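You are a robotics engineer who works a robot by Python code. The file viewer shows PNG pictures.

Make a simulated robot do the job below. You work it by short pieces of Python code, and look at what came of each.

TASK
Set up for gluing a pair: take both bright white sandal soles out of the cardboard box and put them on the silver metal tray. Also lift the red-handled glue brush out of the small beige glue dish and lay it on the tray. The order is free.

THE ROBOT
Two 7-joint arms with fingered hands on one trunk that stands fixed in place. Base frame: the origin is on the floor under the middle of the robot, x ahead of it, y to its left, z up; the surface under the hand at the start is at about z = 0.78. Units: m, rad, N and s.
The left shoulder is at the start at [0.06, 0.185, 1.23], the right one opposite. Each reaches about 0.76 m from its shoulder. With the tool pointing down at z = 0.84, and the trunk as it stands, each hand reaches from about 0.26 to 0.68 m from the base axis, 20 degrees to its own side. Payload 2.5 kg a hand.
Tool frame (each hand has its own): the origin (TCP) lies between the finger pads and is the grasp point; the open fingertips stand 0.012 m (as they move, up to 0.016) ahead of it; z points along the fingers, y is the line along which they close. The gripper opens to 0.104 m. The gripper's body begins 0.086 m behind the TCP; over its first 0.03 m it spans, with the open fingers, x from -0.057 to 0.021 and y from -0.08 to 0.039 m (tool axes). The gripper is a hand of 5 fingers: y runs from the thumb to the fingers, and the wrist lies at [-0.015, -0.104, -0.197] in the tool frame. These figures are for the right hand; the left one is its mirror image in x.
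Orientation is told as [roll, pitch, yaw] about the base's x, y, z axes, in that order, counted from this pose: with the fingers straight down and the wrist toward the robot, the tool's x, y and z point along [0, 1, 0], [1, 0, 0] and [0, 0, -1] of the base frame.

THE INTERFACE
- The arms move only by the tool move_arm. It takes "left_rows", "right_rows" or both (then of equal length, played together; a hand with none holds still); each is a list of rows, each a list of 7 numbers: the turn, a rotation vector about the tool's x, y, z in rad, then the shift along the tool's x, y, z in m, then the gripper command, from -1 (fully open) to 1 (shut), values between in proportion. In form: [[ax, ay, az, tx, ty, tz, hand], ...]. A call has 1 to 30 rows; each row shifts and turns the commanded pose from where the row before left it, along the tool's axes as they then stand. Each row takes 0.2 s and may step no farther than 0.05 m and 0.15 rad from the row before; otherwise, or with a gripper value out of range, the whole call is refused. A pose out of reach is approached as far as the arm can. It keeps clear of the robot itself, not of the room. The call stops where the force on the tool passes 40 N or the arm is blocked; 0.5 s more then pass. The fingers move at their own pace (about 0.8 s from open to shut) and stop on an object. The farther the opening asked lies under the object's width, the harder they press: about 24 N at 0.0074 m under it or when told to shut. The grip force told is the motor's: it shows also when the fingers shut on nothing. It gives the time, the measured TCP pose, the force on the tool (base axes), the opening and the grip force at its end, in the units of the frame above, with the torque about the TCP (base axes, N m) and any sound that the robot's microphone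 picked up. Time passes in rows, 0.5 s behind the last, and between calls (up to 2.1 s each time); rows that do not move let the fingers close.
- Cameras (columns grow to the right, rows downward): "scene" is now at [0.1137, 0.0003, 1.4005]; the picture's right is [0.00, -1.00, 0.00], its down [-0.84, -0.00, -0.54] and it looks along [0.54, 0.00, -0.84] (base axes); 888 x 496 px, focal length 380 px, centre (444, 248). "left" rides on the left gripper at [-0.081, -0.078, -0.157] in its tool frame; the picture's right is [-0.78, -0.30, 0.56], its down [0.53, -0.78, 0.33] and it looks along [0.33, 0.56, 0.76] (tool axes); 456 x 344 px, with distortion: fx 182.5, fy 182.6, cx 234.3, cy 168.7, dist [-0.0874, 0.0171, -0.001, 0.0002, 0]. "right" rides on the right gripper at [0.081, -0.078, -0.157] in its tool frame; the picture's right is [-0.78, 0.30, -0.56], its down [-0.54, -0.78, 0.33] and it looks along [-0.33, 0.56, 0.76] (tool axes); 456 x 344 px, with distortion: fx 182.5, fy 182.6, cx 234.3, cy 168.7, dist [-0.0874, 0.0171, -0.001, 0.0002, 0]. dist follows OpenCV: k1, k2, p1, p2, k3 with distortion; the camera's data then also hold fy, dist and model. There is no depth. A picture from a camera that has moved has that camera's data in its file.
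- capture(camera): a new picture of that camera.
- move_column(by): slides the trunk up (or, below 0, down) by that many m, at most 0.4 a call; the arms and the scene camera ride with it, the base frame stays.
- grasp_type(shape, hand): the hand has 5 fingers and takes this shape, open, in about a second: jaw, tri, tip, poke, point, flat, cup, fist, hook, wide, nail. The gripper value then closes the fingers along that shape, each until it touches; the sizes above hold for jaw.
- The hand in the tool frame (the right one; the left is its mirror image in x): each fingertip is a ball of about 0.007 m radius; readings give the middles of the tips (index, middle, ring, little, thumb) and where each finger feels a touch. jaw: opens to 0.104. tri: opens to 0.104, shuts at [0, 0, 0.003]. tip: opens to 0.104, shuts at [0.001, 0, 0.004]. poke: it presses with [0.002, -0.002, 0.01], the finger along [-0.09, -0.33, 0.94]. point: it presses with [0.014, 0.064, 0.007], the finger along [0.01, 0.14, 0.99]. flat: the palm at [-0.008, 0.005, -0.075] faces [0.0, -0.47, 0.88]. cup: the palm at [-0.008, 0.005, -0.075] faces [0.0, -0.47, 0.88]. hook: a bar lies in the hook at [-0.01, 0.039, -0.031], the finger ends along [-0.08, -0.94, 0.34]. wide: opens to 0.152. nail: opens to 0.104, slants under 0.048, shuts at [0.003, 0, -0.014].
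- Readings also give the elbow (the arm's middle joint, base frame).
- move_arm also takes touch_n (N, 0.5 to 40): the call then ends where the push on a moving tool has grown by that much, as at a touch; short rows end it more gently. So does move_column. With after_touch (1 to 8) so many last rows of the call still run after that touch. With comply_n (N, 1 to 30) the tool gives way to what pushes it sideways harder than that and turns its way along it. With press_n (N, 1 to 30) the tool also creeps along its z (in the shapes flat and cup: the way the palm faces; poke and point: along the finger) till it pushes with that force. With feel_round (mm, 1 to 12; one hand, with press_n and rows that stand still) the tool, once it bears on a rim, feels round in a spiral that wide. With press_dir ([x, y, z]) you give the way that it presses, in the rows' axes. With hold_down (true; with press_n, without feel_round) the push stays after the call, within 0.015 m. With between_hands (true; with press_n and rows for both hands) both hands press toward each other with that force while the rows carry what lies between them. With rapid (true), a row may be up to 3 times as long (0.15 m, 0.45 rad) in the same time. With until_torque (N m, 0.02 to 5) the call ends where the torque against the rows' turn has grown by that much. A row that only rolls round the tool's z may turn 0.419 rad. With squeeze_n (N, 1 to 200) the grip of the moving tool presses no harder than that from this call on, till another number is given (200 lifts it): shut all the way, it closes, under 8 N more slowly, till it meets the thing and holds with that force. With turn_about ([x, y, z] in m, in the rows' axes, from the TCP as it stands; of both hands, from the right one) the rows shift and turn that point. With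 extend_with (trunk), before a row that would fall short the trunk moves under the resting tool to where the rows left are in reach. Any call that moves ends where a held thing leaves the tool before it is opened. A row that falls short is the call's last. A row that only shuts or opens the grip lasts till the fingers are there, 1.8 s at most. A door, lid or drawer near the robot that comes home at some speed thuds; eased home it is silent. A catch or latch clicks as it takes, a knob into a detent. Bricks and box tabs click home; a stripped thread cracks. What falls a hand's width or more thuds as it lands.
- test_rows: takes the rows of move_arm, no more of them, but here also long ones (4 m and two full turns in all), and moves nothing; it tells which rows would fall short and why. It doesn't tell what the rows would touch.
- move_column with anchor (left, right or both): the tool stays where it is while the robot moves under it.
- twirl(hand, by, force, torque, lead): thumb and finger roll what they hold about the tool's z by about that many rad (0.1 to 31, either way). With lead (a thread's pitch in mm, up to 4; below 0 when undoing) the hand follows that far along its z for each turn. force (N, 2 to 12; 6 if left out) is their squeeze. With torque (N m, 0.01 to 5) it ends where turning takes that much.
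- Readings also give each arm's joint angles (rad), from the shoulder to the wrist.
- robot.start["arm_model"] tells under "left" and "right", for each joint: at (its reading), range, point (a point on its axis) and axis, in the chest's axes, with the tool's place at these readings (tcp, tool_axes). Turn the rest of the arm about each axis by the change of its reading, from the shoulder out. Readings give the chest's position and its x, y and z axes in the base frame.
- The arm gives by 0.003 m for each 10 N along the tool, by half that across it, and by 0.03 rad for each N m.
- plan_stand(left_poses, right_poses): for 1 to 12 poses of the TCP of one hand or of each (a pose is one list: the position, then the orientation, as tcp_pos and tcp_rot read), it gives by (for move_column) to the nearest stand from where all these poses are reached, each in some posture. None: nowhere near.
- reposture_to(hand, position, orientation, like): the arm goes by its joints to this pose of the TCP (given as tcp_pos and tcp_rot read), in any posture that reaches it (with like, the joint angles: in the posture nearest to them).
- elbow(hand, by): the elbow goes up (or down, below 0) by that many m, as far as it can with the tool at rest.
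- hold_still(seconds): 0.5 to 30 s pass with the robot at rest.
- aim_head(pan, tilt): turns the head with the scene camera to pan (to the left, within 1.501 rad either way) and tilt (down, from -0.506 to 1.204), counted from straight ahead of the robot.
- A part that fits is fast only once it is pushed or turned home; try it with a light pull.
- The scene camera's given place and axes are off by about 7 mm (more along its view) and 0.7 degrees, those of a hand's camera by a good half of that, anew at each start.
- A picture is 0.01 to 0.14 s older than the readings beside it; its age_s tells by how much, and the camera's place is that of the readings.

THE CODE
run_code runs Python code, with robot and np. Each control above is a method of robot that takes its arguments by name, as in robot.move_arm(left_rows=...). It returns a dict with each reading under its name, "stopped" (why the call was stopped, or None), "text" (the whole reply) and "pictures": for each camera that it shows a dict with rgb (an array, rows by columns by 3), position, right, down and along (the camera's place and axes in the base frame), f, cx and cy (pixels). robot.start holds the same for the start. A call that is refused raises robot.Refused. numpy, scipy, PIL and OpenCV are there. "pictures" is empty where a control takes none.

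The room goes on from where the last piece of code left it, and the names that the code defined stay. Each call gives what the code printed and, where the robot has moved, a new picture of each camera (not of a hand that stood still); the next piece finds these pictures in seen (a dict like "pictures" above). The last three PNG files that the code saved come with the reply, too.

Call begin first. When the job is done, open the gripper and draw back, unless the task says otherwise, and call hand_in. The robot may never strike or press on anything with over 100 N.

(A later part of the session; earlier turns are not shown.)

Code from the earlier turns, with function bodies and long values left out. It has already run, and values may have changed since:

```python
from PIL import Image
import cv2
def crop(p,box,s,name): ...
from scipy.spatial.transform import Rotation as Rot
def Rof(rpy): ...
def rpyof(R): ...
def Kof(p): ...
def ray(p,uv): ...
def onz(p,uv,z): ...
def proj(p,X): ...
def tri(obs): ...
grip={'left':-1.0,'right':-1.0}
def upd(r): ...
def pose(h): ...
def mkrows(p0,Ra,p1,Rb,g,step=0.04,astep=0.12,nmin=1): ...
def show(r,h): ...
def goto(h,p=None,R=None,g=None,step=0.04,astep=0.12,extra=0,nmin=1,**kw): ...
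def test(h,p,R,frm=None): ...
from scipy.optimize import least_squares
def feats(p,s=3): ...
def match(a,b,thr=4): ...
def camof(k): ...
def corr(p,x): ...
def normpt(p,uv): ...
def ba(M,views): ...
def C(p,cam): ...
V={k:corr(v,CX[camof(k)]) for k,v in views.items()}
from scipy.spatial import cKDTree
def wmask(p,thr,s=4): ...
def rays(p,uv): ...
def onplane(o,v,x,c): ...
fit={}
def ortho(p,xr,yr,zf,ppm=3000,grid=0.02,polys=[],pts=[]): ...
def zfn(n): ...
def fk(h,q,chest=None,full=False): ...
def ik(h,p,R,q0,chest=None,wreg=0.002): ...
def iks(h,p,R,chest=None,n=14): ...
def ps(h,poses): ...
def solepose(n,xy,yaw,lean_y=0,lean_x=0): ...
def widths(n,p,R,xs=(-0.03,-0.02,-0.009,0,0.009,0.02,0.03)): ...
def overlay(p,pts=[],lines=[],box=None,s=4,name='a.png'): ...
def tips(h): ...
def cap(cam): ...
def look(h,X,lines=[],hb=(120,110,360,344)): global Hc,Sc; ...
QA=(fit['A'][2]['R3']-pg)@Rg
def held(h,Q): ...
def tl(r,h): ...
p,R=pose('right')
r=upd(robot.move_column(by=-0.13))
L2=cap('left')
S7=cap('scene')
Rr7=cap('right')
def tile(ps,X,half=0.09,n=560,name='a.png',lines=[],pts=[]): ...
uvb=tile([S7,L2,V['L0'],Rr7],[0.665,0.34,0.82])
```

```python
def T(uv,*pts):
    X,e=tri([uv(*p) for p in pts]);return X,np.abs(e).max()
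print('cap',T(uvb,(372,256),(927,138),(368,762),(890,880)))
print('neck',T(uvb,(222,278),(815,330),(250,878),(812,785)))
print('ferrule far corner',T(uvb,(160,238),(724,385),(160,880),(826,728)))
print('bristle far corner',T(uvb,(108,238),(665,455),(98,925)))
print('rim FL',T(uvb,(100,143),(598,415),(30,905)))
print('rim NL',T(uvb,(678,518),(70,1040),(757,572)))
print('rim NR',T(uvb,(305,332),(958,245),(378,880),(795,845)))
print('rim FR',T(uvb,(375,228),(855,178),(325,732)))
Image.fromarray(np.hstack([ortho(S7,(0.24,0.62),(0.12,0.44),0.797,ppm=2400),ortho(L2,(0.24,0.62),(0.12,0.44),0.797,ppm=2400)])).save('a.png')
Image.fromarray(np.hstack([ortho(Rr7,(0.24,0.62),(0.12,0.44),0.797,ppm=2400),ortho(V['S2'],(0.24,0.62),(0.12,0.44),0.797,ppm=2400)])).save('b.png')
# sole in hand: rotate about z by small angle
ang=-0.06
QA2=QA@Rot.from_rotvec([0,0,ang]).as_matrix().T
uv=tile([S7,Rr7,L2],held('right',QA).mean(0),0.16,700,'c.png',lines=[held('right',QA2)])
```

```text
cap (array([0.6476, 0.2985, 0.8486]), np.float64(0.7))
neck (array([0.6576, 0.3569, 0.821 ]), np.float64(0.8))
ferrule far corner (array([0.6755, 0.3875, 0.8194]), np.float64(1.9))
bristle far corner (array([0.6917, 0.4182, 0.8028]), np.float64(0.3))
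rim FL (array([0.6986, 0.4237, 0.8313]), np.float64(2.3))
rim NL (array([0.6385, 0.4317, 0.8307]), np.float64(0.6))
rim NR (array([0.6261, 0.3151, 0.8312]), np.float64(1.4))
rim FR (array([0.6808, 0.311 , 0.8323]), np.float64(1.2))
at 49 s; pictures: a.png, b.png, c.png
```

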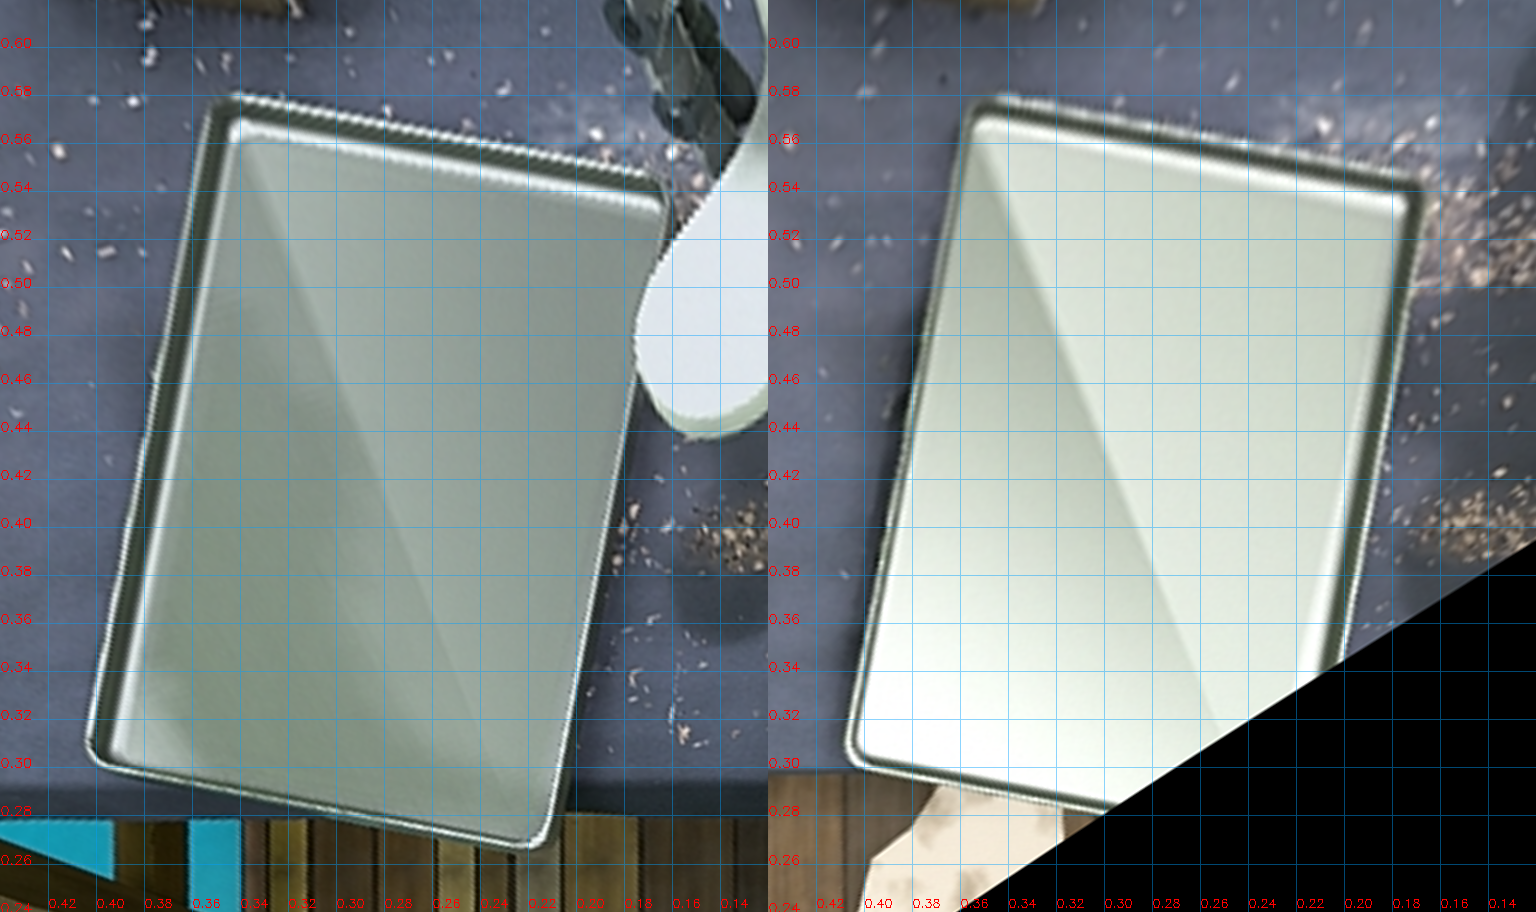

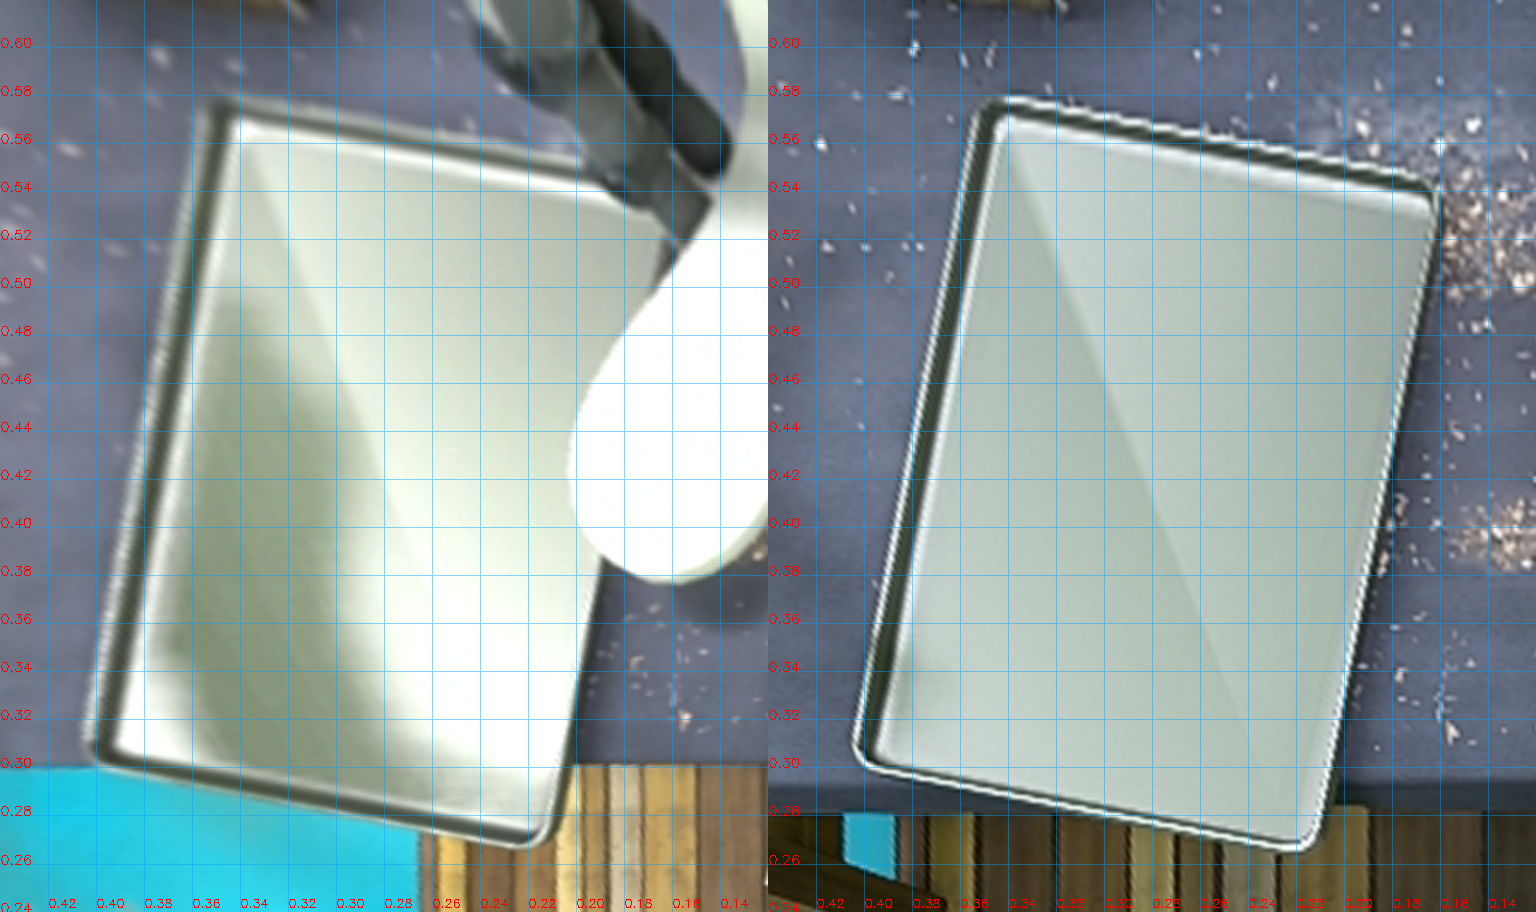

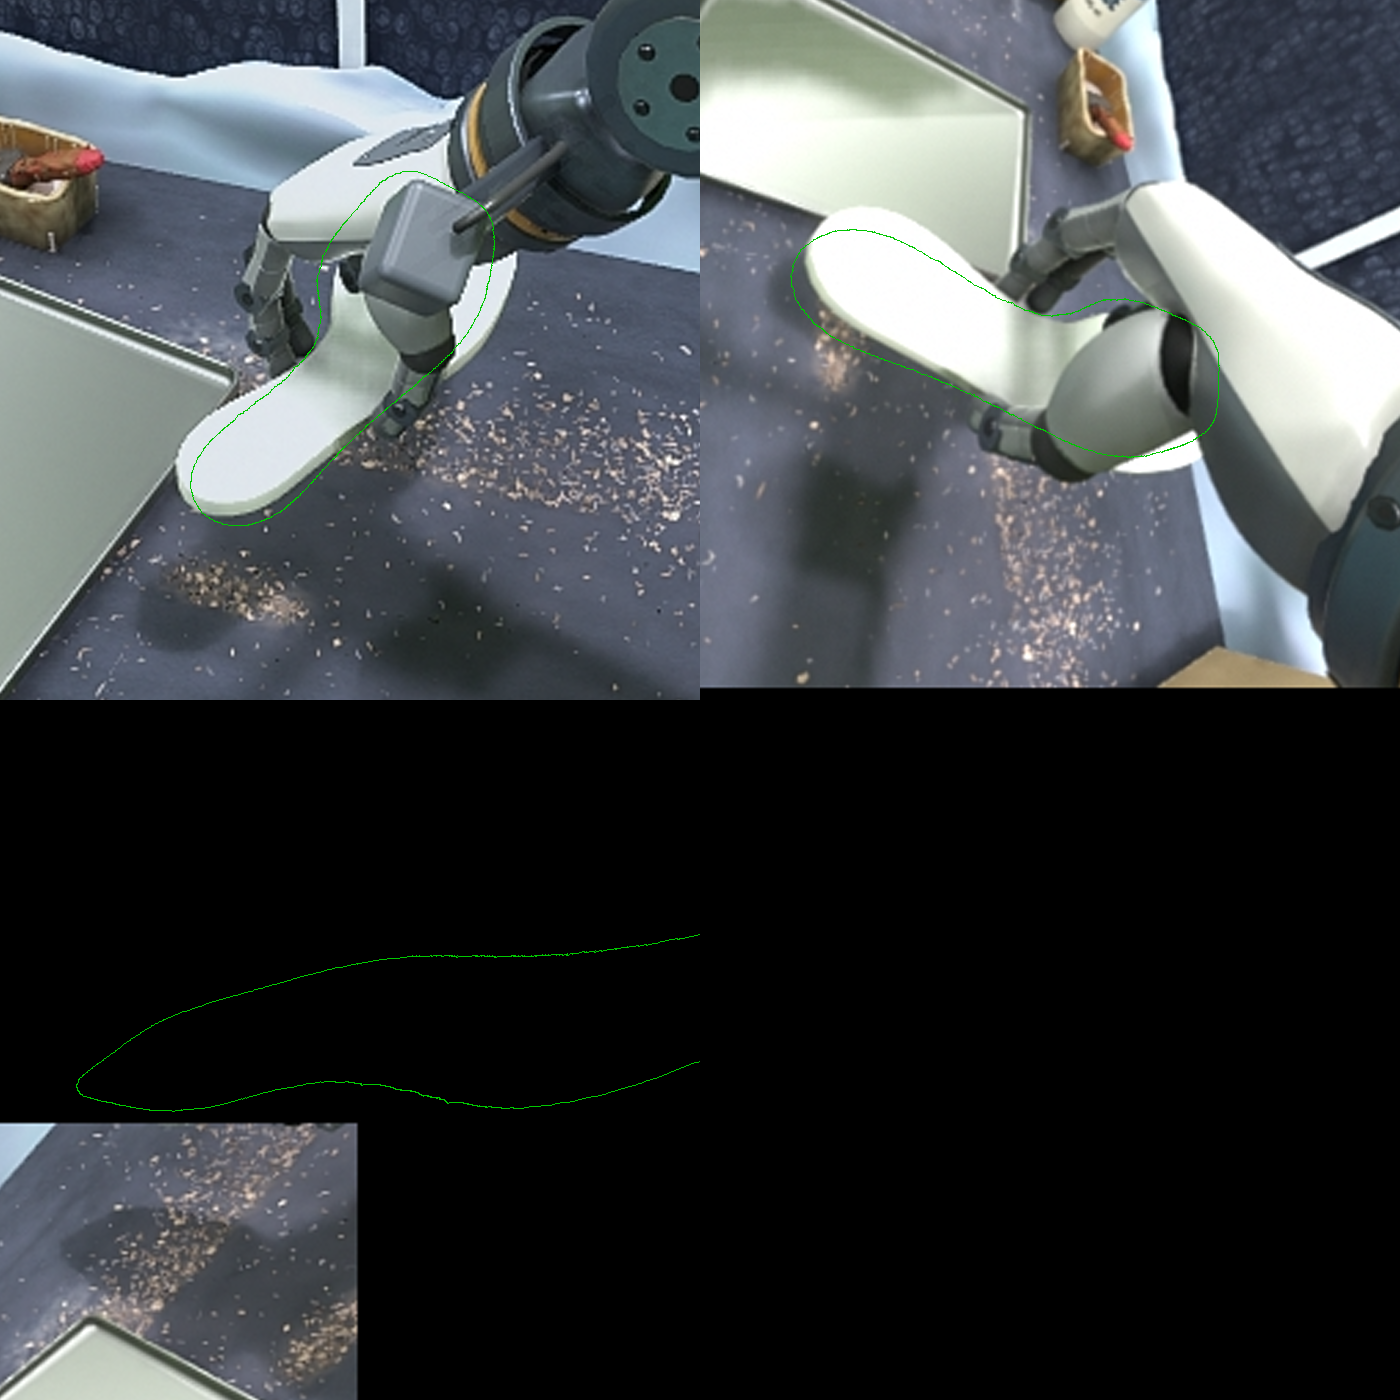

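```python
QA2=QA@Rot.from_rotvec([0,0,0.06]).as_matrix().T
uv=tile([S7,Rr7],held('right',QA).mean(0),0.16,700,'c.png',lines=[held('right',QA2)])
TC=np.array([0.423,0.284]);TA=np.radians(-10.8)
def rot2(a): return np.array([[np.cos(a),-np.sin(a)],[np.sin(a),np.cos(a)]])
def shape2(n):
    Q=fit[n][2]['R3'];p,R=solepose(n,Q.mean(0)[:2],np.pi/2)
    q=(Q-p)@R;q=np.stack([-q[:,0],q[:,1]],1)
    m=cv2.moments((q*1000).astype(np.float32));c=np.array([m['m10'],m['m01']])/m['m00']/1000
    a=0.5*np.arctan2(2*m['mu11'],m['mu20']-m['mu02'])
    q=(q-c)@rot2(a)
    d=np.r_[0,np.cumsum(np.linalg.norm(np.diff(q,axis=0),axis=1))];s=np.linspace(0,d[-1],140,endpoint=False)
    return np.stack([np.interp(s,d,q[:,0]),np.interp(s,d,q[:,1])],1)
SH={n:shape2(n) for n in 'AB'}
for n in SH: print(n,SH[n].min(0),SH[n].max(0))
br=np.array([[-.07,-.024],[-.04,-.024],[-.005,-.023],[.003,-.011],[.035,-.011],[.07,-.009],[.072,0],[.07,.009],[.035,.011],[.003,.011],[-.005,.023],[-.04,.024],[-.07,.024]])
SH['R']=br
def put(n,x): return SH[n]@rot2(x[2]).T+x[:2]
def sd(P,Q):
    c=(Q*1000).astype(np.float32);return np.array([-cv2.pointPolygonTest(c,(float(p[0]*1000),float(p[1]*1000)),True)/1000 for p in P])
def clear(x):
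    a,b,c=put('A',x[:3]),put('B',x[3:6]),put('R',x[6:])
    w=lambda P:min(0.135-np.abs(P[:,0]).max(),0.0915-np.abs(P[:,1]).max())
    return np.array([w(a),w(b),w(c),sd(a[::2],b).min(),min(sd(c,a).min(),sd(a[::2],c).min()),min(sd(c,b).min(),sd(b[::2],c).min())])
from scipy.optimize import minimize
s=minimize(lambda x:np.log(np.exp(-clear(x*sc)/0.002).sum()),np.array([0.005,0.05,-0.05,0.015,-0.05,0.05,-0.055,0,0])/(sc:=np.array([.01,.01,.1]*3)),method='Powell',options={'maxfev':3000})
LX=s.x*sc;print(LX,clear(LX))
def w3(P,z=0.79): 
    P=P@rot2(TA).T+TC;return np.c_[P,np.full(len(P),z)]
rim=np.array([[.1425,.099],[.1425,-.099],[-.1425,-.099],[-.1425,.099]])
Image.fromarray(ortho(V['S2'],(0.24,0.62),(0.12,0.44),0.797,ppm=2400,polys=[w3(rim),w3(put('A',LX[:3])),w3(put('B',LX[3:6])),w3(put('R',LX[6:]))])).save('a.png')
```

```text
A [-0.14   -0.0434] [0.1153 0.0405]
B [-0.1298 -0.0405] [0.1058 0.0383]
[ 0.0171  0.052  -0.0556  0.0265 -0.0499  0.2086 -0.0571 -0.0066  0.    ] [0.0014 0.0035 0.0079 0.0112 0.008  0.0076]
at 49 s; pictures: c.png, a.png
```

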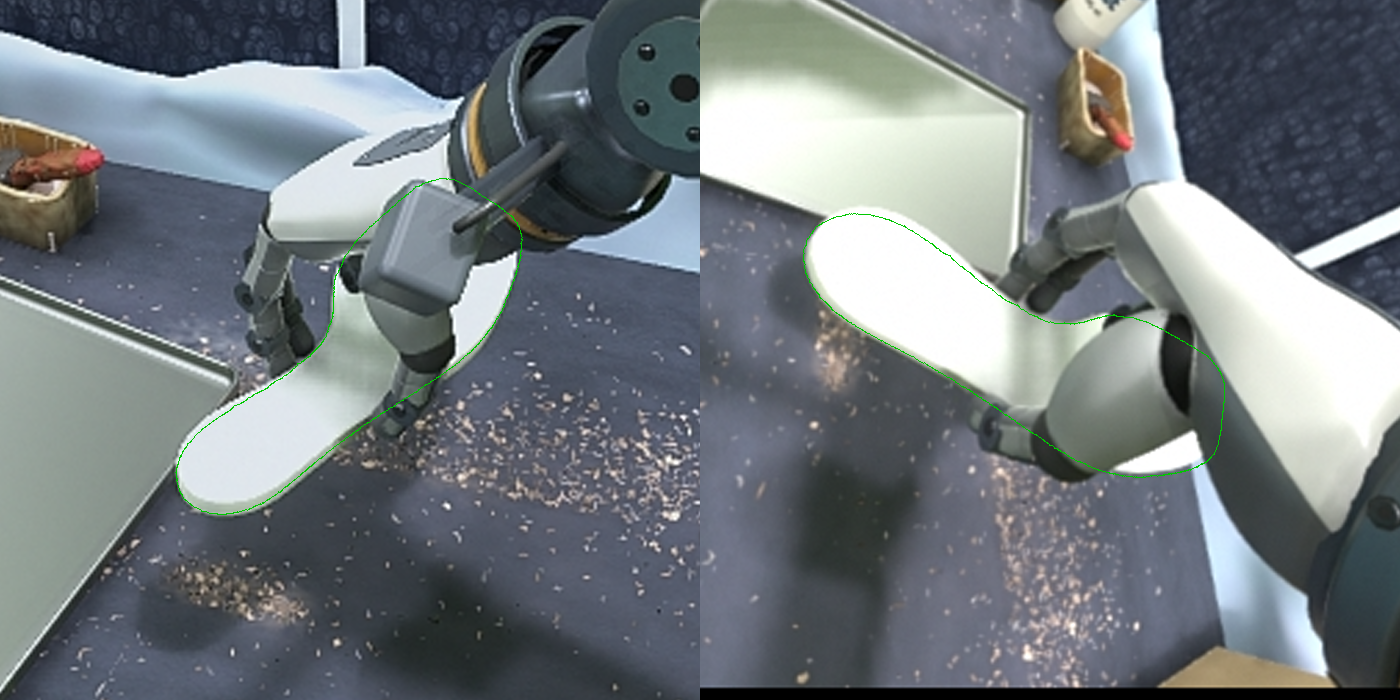

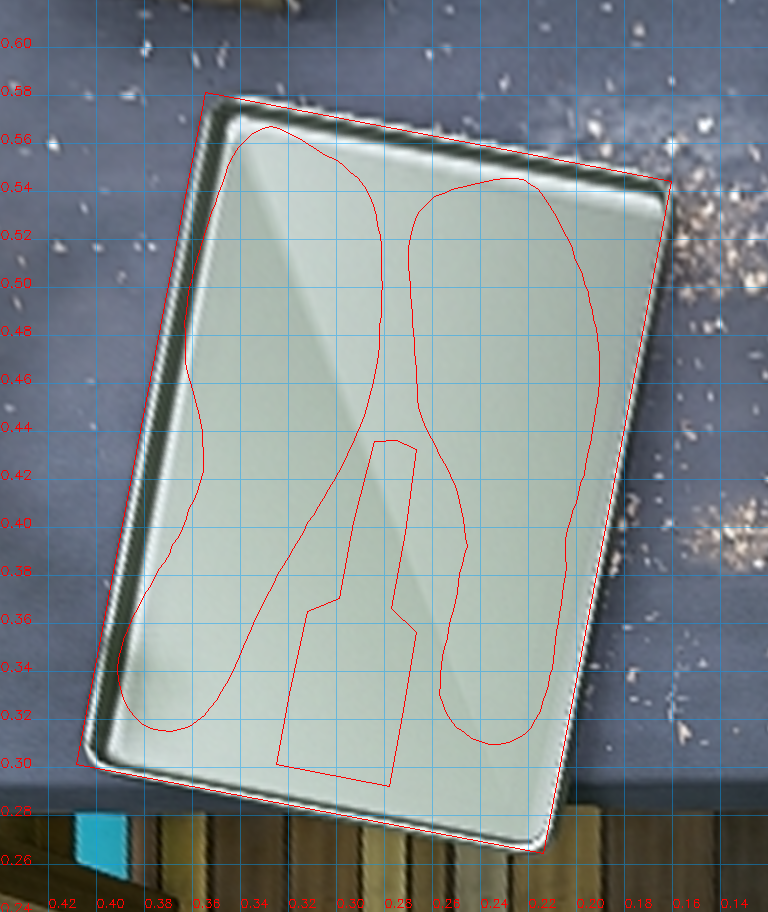

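```python
def align(S,Q,x0):
    t=cKDTree(Q)
    s=least_squares(lambda x:t.query(S@rot2(x[2]).T+x[:2])[0],x0,x_scale=[.01,.01,.1],diff_step=None)
    return s.x,np.abs(s.fun).mean()
def handpose(n,Qt,x,z):
    # sole outline Qt in tool frame -> level hand pose for tray-frame pose x
    q=np.stack([-Qt[:,0],Qt[:,1]],1)
    h,e=align(SH[n],q,np.r_[q.mean(0),0.2])
    a=TA+x[2]-h[2]; c=rot2(TA)@x[:2]+TC
    p=c-rot2(a)@h[:2]
    return np.r_[p,z],[0,0,a+np.pi/2],e
xA0=np.array([0.012,-0.02,-0.05])
p,Rr,e=handpose('A',QA2,xA0,0.79);print(p,Rr,e)
test('right',p,Rr);test('right',p+[0,0,0.05],Rr)
```

```text
[0.381  0.2694 0.79  ] [0, 0, np.float64(1.1365261613040891)] 0.00010206241355805213
every row is in reach
right fingertips at the last pose, as now bent (base frame): [[0.385, 0.298, 0.784], [0.403, 0.295, 0.784], [0.402, 0.255, 0.854], [0.412, 0.248, 0.858], [0.369, 0.244, 0.786]]
every row is in reach
right fingertips at the last pose, as now bent (base frame): [[0.385, 0.298, 0.834], [0.403, 0.296, 0.834], [0.402, 0.256, 0.904], [0.412, 0.249, 0.908], [0.369, 0.244, 0.836]]
at 49 s; pictures: scene
```

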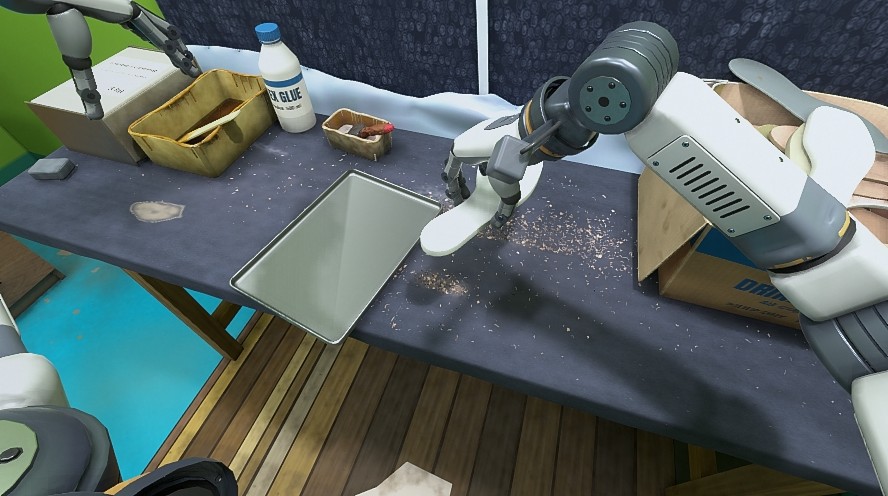

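```python
xA0=np.array([0.012,-0.015,-0.05])
pP,RP,e=handpose('A',QA2,xA0,0.79)
r=goto('right',pP+[0,0,0.06],RP,step=0.02,astep=0.03)
r=goto('right',pP+[0,0,0.028],RP,step=0.008,touch_n=2.5);tl(r,'right');print(r['right_joint angles'])
Sx=cap('scene');Lx=cap('left');Rx=cap('right')
uv=tile([Sx,Rx,Lx],held('right',QA2).mean(0),0.18,700,'a.png',lines=[held('right',QA2),w3(rim,0.796)])
```

```text
right t 51.7 pos [0.3839, 0.2751, 0.8477] rot [0.001, 0.011, 1.14] F [-0.9, 0.4, -0.2] M [0.05, 0.03, -0.02] open 0.0444 gf 12.0 stop None
right t 53.4 pos [0.3792, 0.2744, 0.8187] rot [0.001, -0.001, 1.139] F [-0.3, 0.3, -0.6] M [0.01, 0.02, 0.04] open 0.0444 gf 11.4 stop None
['right_fingertips: [[0.0081, 0.0286, 0.0041], [-0.0085, 0.0333, 0.0048], [-0.0252, -0.0046, -0.0657], [-0.0372, -0.0065, -0.069], [0.0014, -0.027, 0.0036]]', 'right_touch: [[0.0093, 0.0236, 0.0038], [-0.0114, 0.0279, 0.0042], -, -, [0.0006, -0.0231, 0.0028]]']
[1.403, -0.304, -1.581, 1.178, 1.152, -0.944, 0.433]
at 53 s; pictures: scene, right, a.png
```

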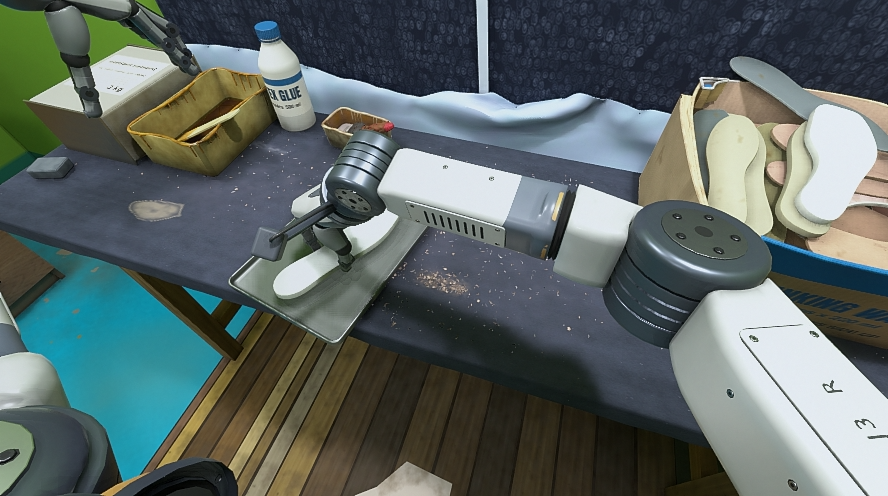

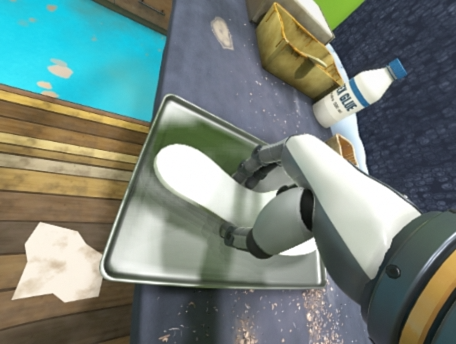

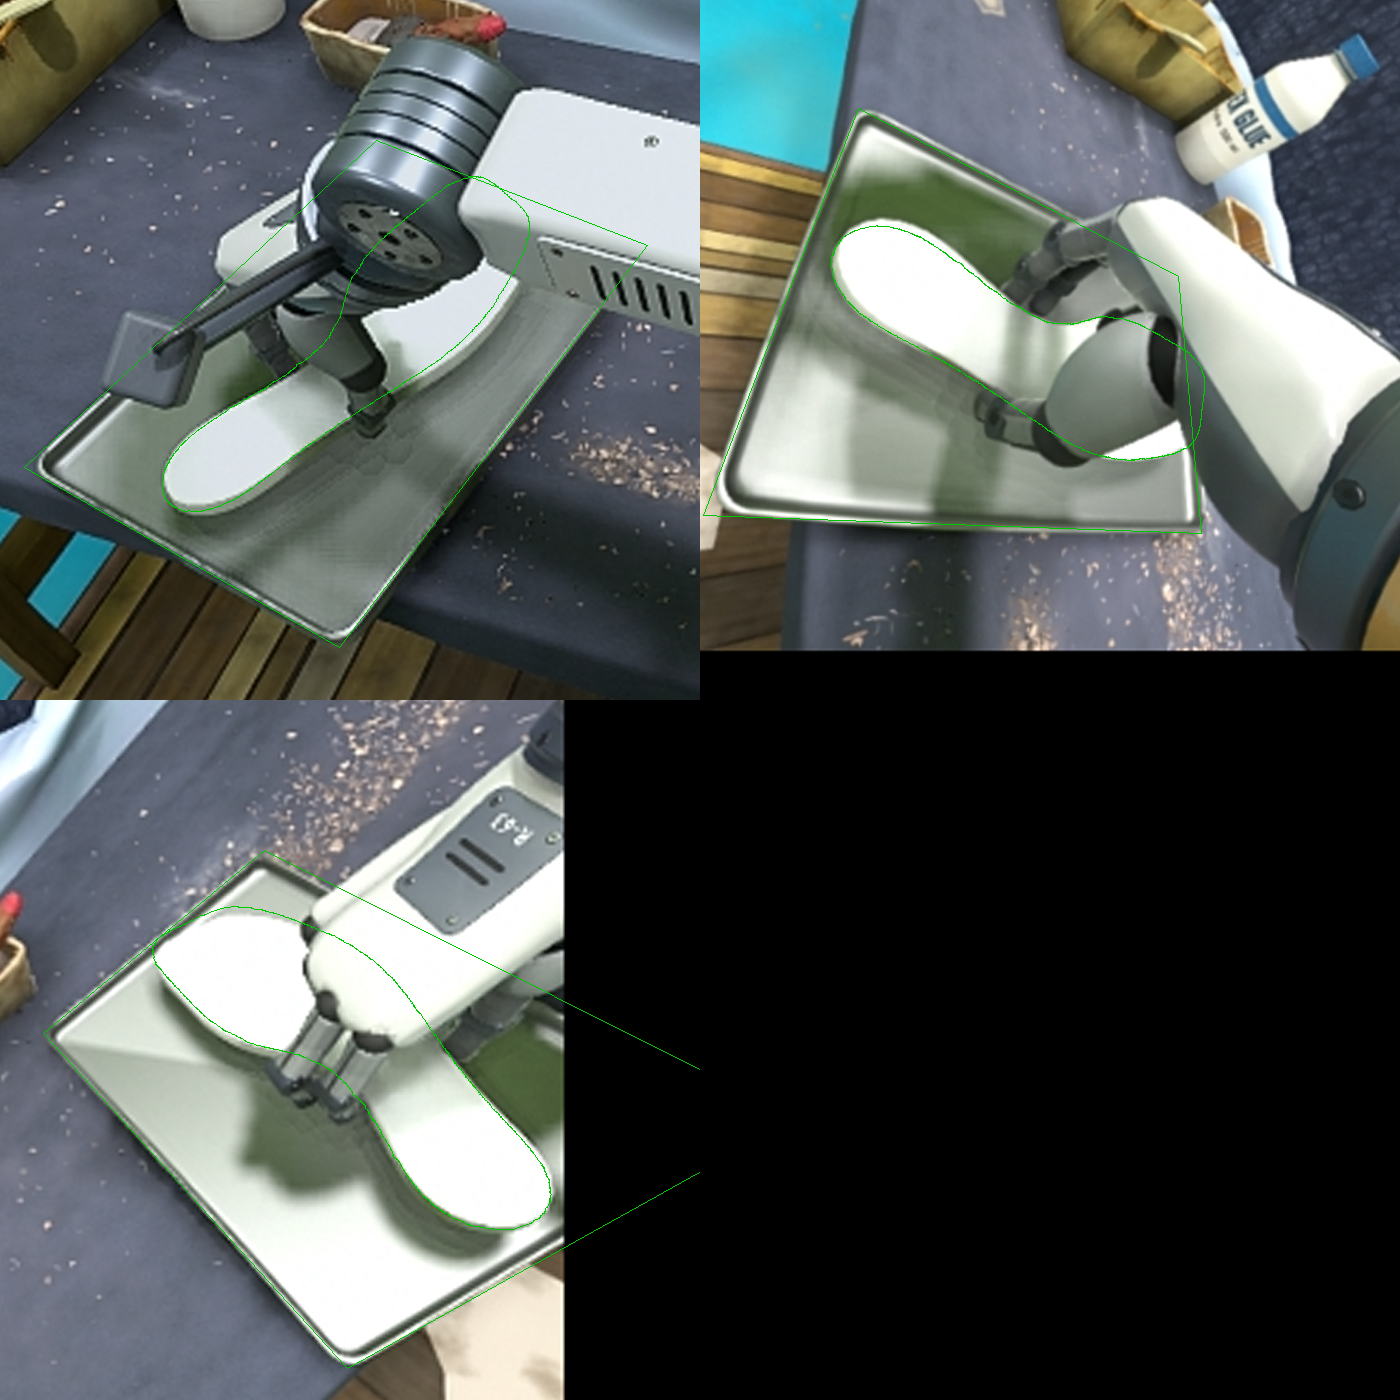

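```python
r=goto('right',pP+[0,0,-0.002],RP,step=0.0015,touch_n=2);tl(r,'right')
r=upd(robot.hold_still(seconds=0.6));show(r,'right')
Sx=cap('scene');Lx=cap('left');Rx=cap('right')
uv=tile([Sx,Lx],held('right',QA2).mean(0),0.18,700,'a.png',lines=[held('right',QA2),w3(rim,0.796)[:2]])
```

```text
right t 57.4 pos [0.3832, 0.2752, 0.7951] rot [0.001, -0.001, 1.139] F [-0.4, -0.5, 0.8] M [0.03, 0.01, -0.01] open 0.0444 gf 12.1 stop stopped in row 18 (right hand): the force on the tool changed by as much as was asked; the commanded pose now lies on the row's line, as far along as the tool got
['right_fingertips: [[0.0087, 0.0291, 0.004], [-0.0098, 0.0326, 0.0026], [-0.0252, -0.0046, -0.0657], [-0.0372, -0.0065, -0.069], [0.0012, -0.0283, 0.0023]]', 'right_touch: [[0.0096, 0.0237, 0.0041], [-0.0105, 0.0287, 0.0031], -, -, [0.0008, -0.0235, 0.0032]]']
right t 58.0 pos [0.3832, 0.2751, 0.7951] rot [0.001, -0.003, 1.139] F [0.7, 0.9, 0.5] M [-0.04, -0.01, 0.0] open 0.0444 gf 11.9 stop None
at 58 s; pictures: scene, right, a.png
```

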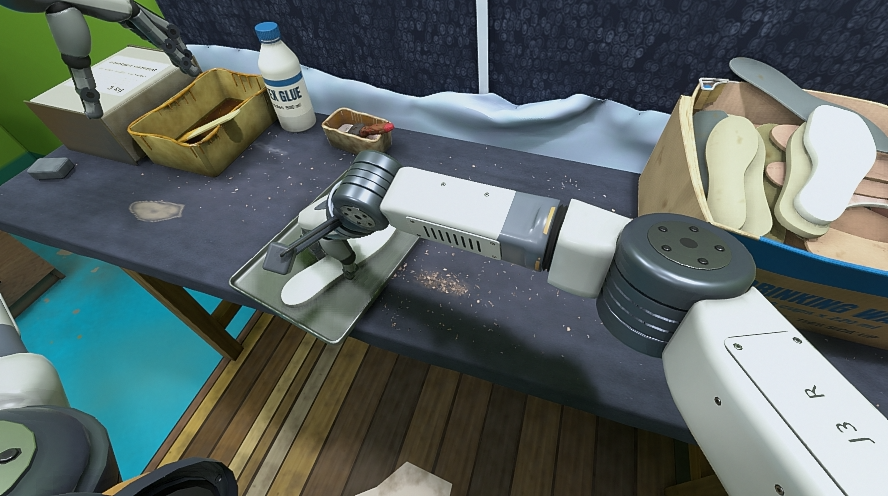

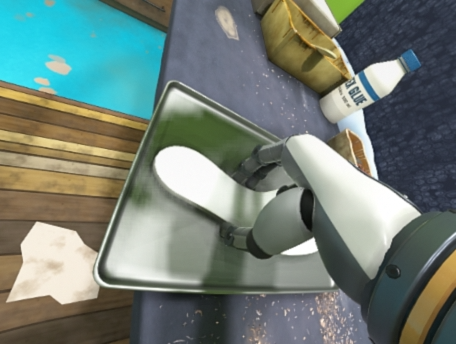

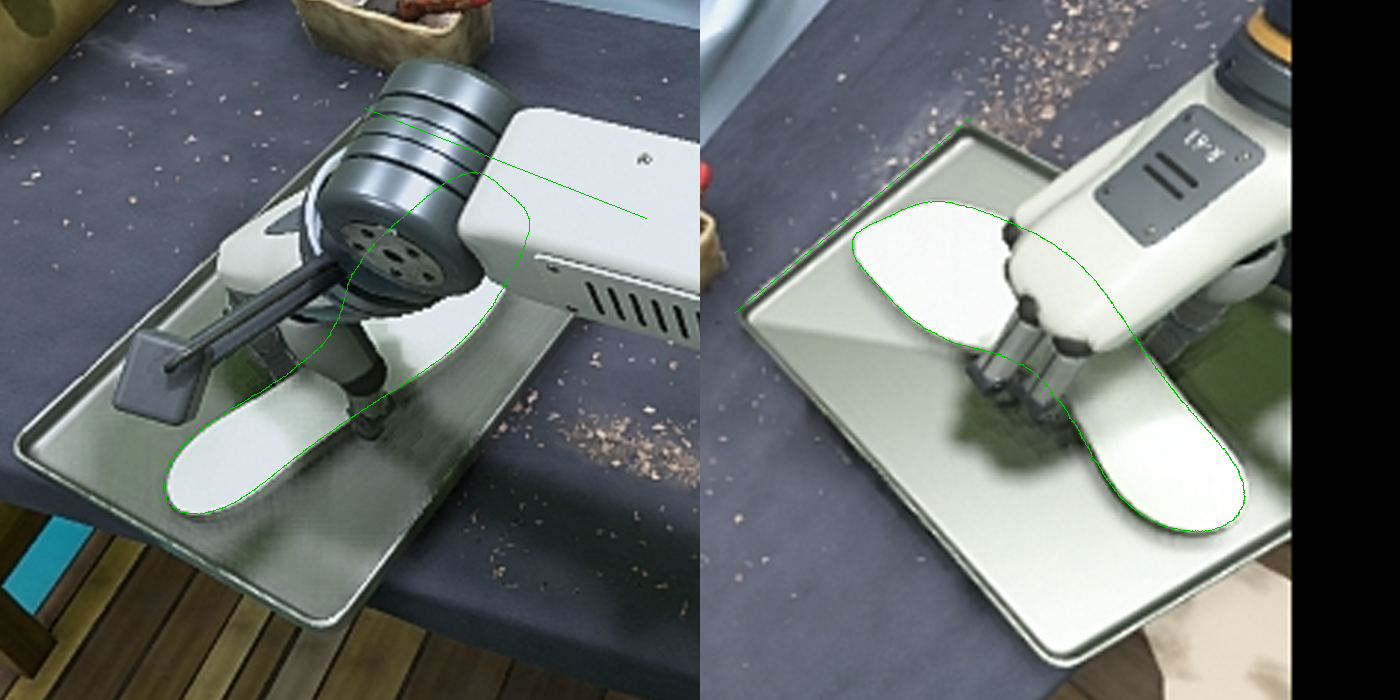

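```python
r=upd(robot.move_arm(right_rows=[[0,0,0,0,0,-0.0004,g] for g in (0.2,0.1)]+[[0,0,0,0,0,0,g] for g in (0.0,-0.1,-0.25,-0.25)]));grip['right']=-0.25;show(r,'right');tl(r,'right')
p,R=pose('right')
r=goto('right',p+[0,-0.003,0.06],step=0.012)
r=goto('right',[0.40,-0.06,0.97],[0,0,1.05])
print(r['right_elbow'])
Sx=cap('scene');Lx=cap('left');Rx=cap('right')
Image.fromarray(np.hstack([ortho(p,(0.24,0.62),(0.12,0.44),0.791,ppm=2400,polys=[w3(put('A',xA0))]) for p in (Sx,Lx)])).save('a.png')
```

```text
right t 59.9 pos [0.3829, 0.2748, 0.7959] rot [0.001, -0.003, 1.139] F [0.2, 0.2, -0.3] M [-0.01, -0.03, 0.0] open 0.0637 gf 0.0 stop None
['right_fingertips: [[0.0096, 0.0391, 0.0044], [-0.0092, 0.0407, 0.0033], [-0.0247, -0.0061, -0.0561], [-0.0362, -0.0077, -0.0625], [0.0003, -0.0395, 0.0025]]']
right t 61.5 pos [0.384, 0.2707, 0.8573] rot [0.001, -0.001, 1.137] F [0.3, -0.1, 0.4] M [0.0, 0.0, -0.03] open 0.0638 gf 0.1 stop None
right t 63.8 pos [0.3953, -0.0594, 0.9681] rot [-0.004, -0.008, 1.051] F [-0.8, 0.2, 0.2] M [-0.03, 0.01, 0.01] open 0.0643 gf 0.0 stop None
[0.246, -0.385, 1.0801]
at 64 s; pictures: scene, right, a.png
```

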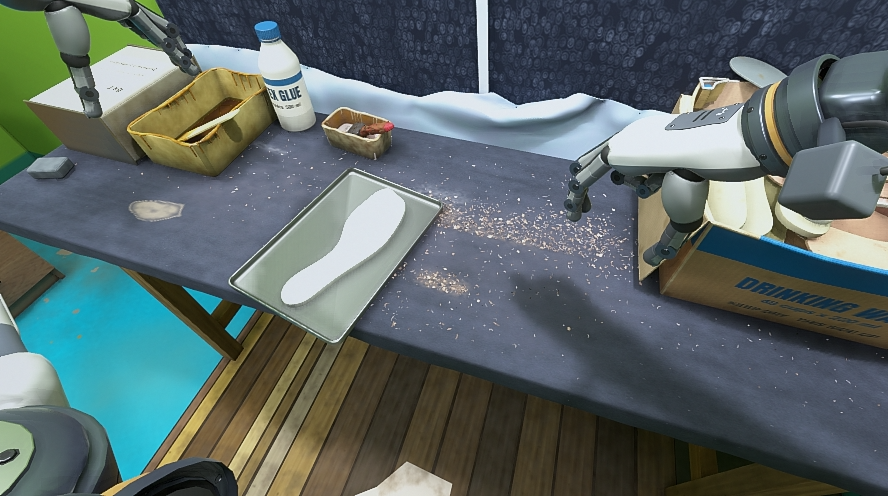

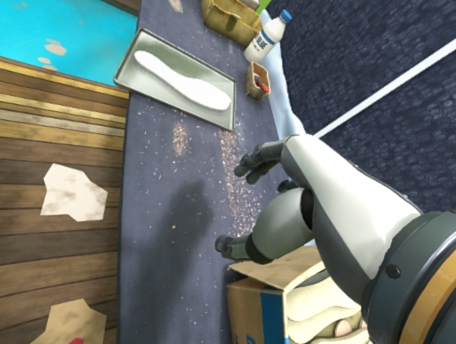

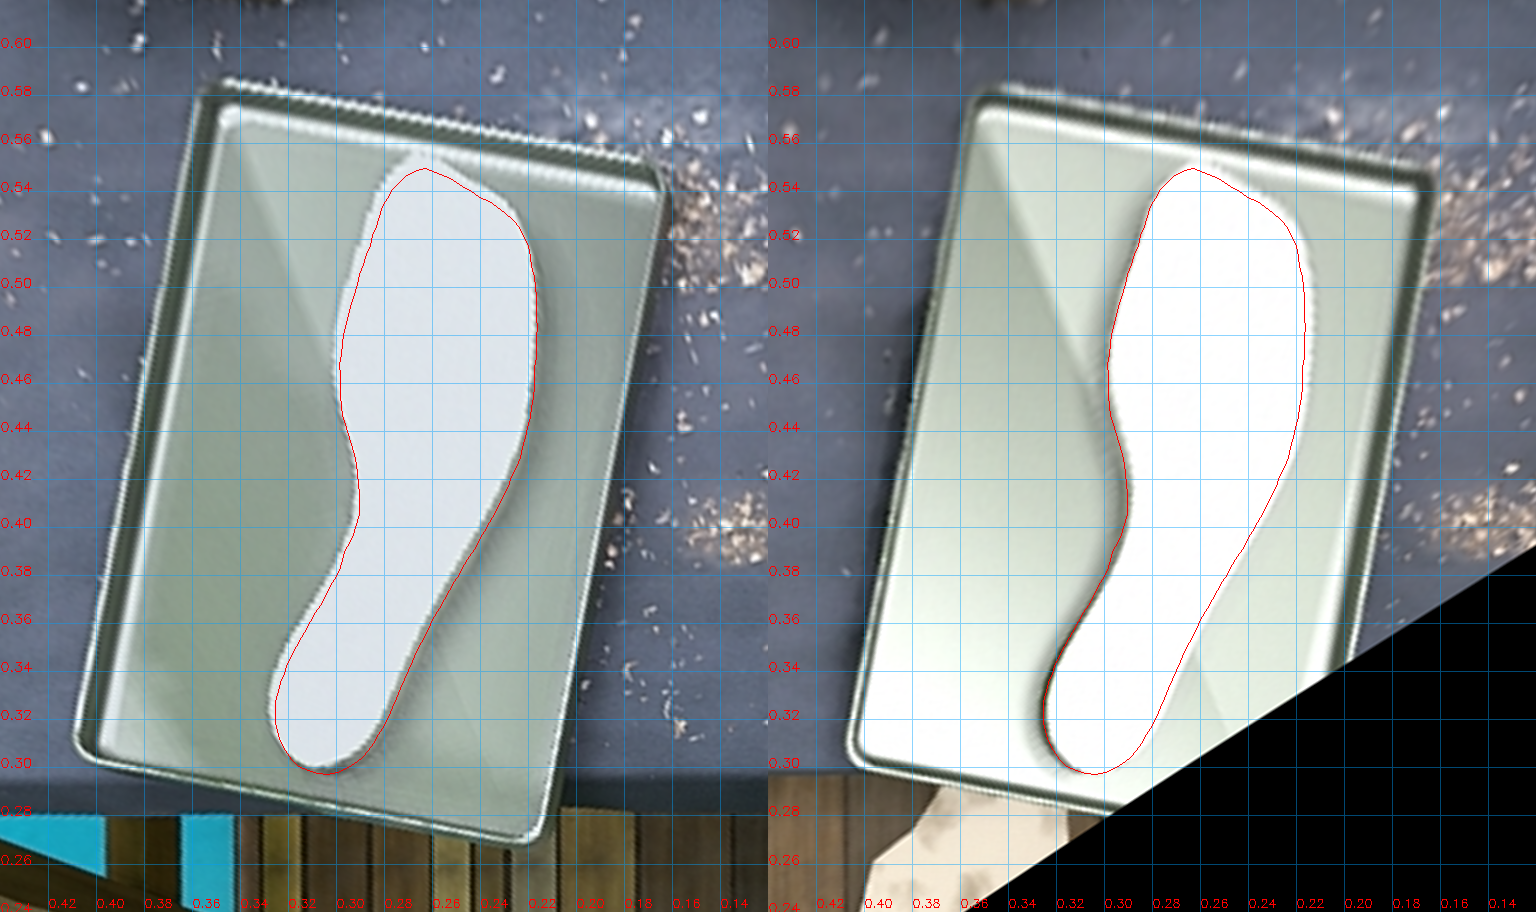

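```python
r=upd(robot.move_column(by=0.13))
r=upd(robot.grasp_type(shape='tip',hand='left'));tl(r,'left')
r=goto('left',[0.42,0.225,0.93],[0,0,-0.35]);print(r['left_joint angles'])
tp=tips('left');print(tp)
A0=w3(put('A',xA0+[0.002,0,0]),0.793)
pL=np.array([0.4165,0.2205,0.7975]);RL=Rof([0,0,-0.35])
tp=np.array(r['left_fingertips'])@RL.T+pL;print(tp,sd(tp[[0,4],:2],A0[:,:2]))
Sx=cap('scene');Lx=cap('left')
Image.fromarray(np.hstack([ortho(p,(0.24,0.62),(0.12,0.44),0.793,ppm=2400,polys=[A0],pts=tp[[0,4]]) for p in (Sx,Lx)])).save('a.png')
test('left',pL,RL)
```

```text
['left_fingertips: [[-0.0012, 0.0579, 0.0034], [0.0088, -0.0037, -0.046], [0.0249, -0.0066, -0.0523], [0.0367, -0.0089, -0.057], [0.0002, -0.0588, 0.0017]]']
left t 69.1 pos [0.4198, 0.2234, 0.9312] rot [0.002, -0.003, -0.343] F [-0.6, -1.2, -0.1] M [-0.03, -0.02, 0.02] open 0.104 gf 0.0 stop None
[0.225, 0.944, -0.208, 2.143, 0.897, -1.311, 0.262]
[[0.474  0.2021 0.9298]
 [0.4188 0.2338 0.9784]
 [0.4212 0.2498 0.9853]
 [0.4241 0.2604 0.9926]
 [0.3631 0.2439 0.9292]]
[[0.4706 0.1989 0.7959]
 [0.4157 0.2309 0.8447]
 [0.4183 0.2469 0.8516]
 [0.4213 0.2575 0.8589]
 [0.3599 0.2414 0.7957]] [0.0175 0.0173]
every row is in reach
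left fingertips at the last pose, as now bent (base frame): [[0.471, 0.2, 0.795], [0.416, 0.231, 0.844], [0.419, 0.247, 0.852], [0.422, 0.258, 0.858], [0.36, 0.242, 0.795]]
at 69 s; pictures: scene, right, left, a.png
```

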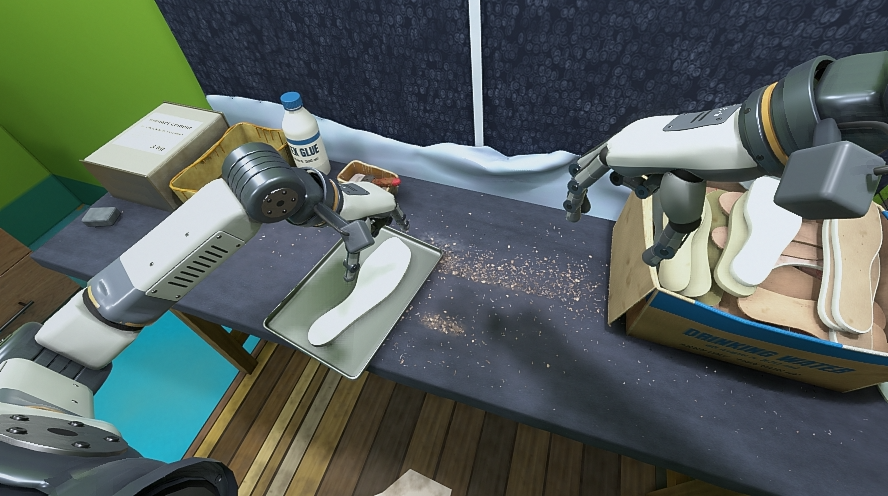

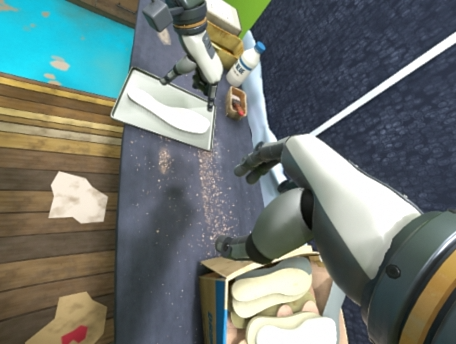

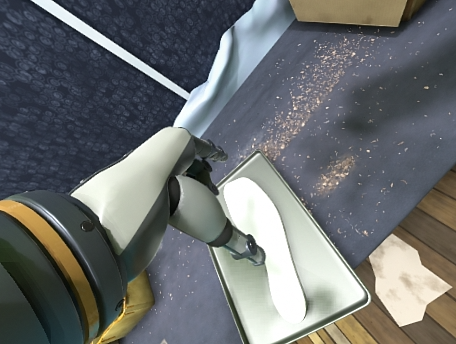

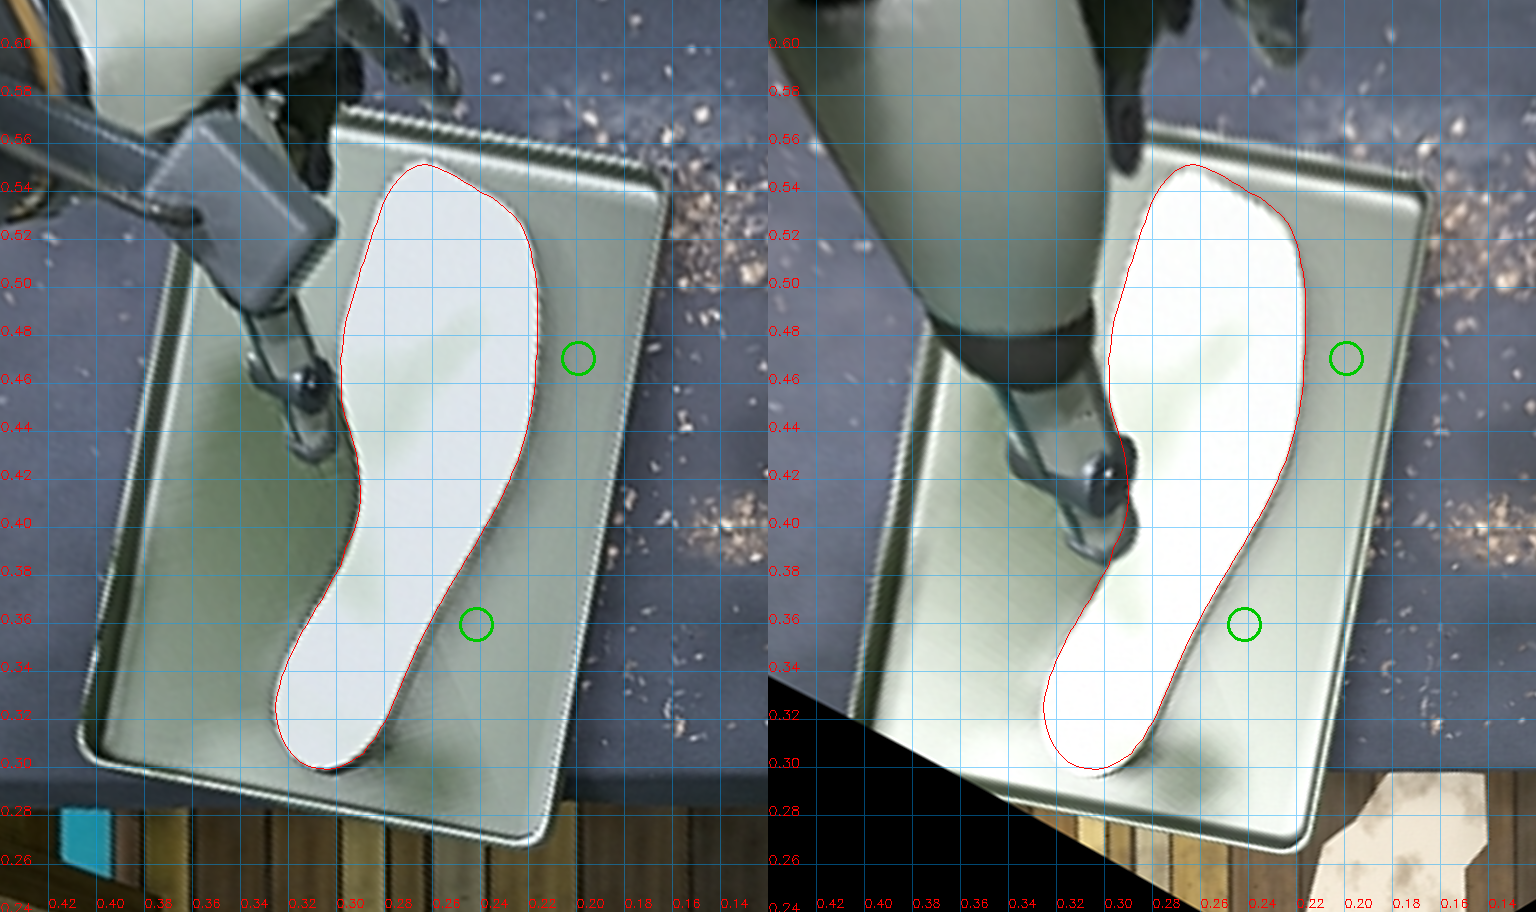

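```python
vv=np.array([-np.sin(TA),np.cos(TA),0]);uu=np.array([np.cos(TA),np.sin(TA),0])
pL=pL+0.002*vv
r=goto('left',pL+[0,0,0.025],RL,step=0.02)
r=goto('left',pL+[0,0,-0.006],RL,step=0.002,touch_n=2)
zt=pose('left')[0][2]
pL[2]=zt+0.0018
r=goto('left',pL,RL)
r=goto('left',pL+vv*0.052,RL,step=0.003,touch_n=3);tl(r,'left')
Sx=cap('scene');Lx=cap('left');Rx=cap('right')
xA1=np.array([0.012,0.047,-0.05])
Image.fromarray(np.hstack([ortho(p,(0.24,0.62),(0.12,0.44),0.793,ppm=2400,polys=[w3(put('A',xA1))],pts=tips('left')[[0,4]]) for p in (Rx,Lx)])).save('a.png')
```

```text
left t 70.7 pos [0.415, 0.2241, 0.8236] rot [-0.002, 0.005, -0.353] F [0.1, -0.2, 0.2] M [0.04, 0.01, 0.01] open 0.104 gf 0.1 stop None
left t 74.8 pos [0.4185, 0.2211, 0.7929] rot [0.005, -0.002, -0.355] F [-0.2, 0.4, 1.2] M [0.02, 0.03, 0.02] open 0.1041 gf 0.0 stop stopped in row 17 (left hand): the force on the tool changed by as much as was asked; the commanded pose now lies on the row's line, as far along as the tool got
left t 75.5 pos [0.4163, 0.2218, 0.7938] rot [-0.01, 0.0, -0.353] F [0.0, -0.2, -0.4] M [-0.01, 0.02, -0.01] open 0.0978 gf 0.0 stop None
left t 80.1 pos [0.4259, 0.2752, 0.7974] rot [0.003, -0.004, -0.345] F [0.0, -0.4, -0.6] M [0.01, 0.02, 0.01] open 0.0978 gf 0.0 stop None
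['left_fingertips: [[-0.0006, 0.0581, 0.0021], [0.0095, -0.0043, -0.0472], [0.0254, -0.0074, -0.0541], [0.0364, -0.0082, -0.0614], [0.0, -0.0585, 0.0017]]']
at 83 s; pictures: scene, left, a.png
```

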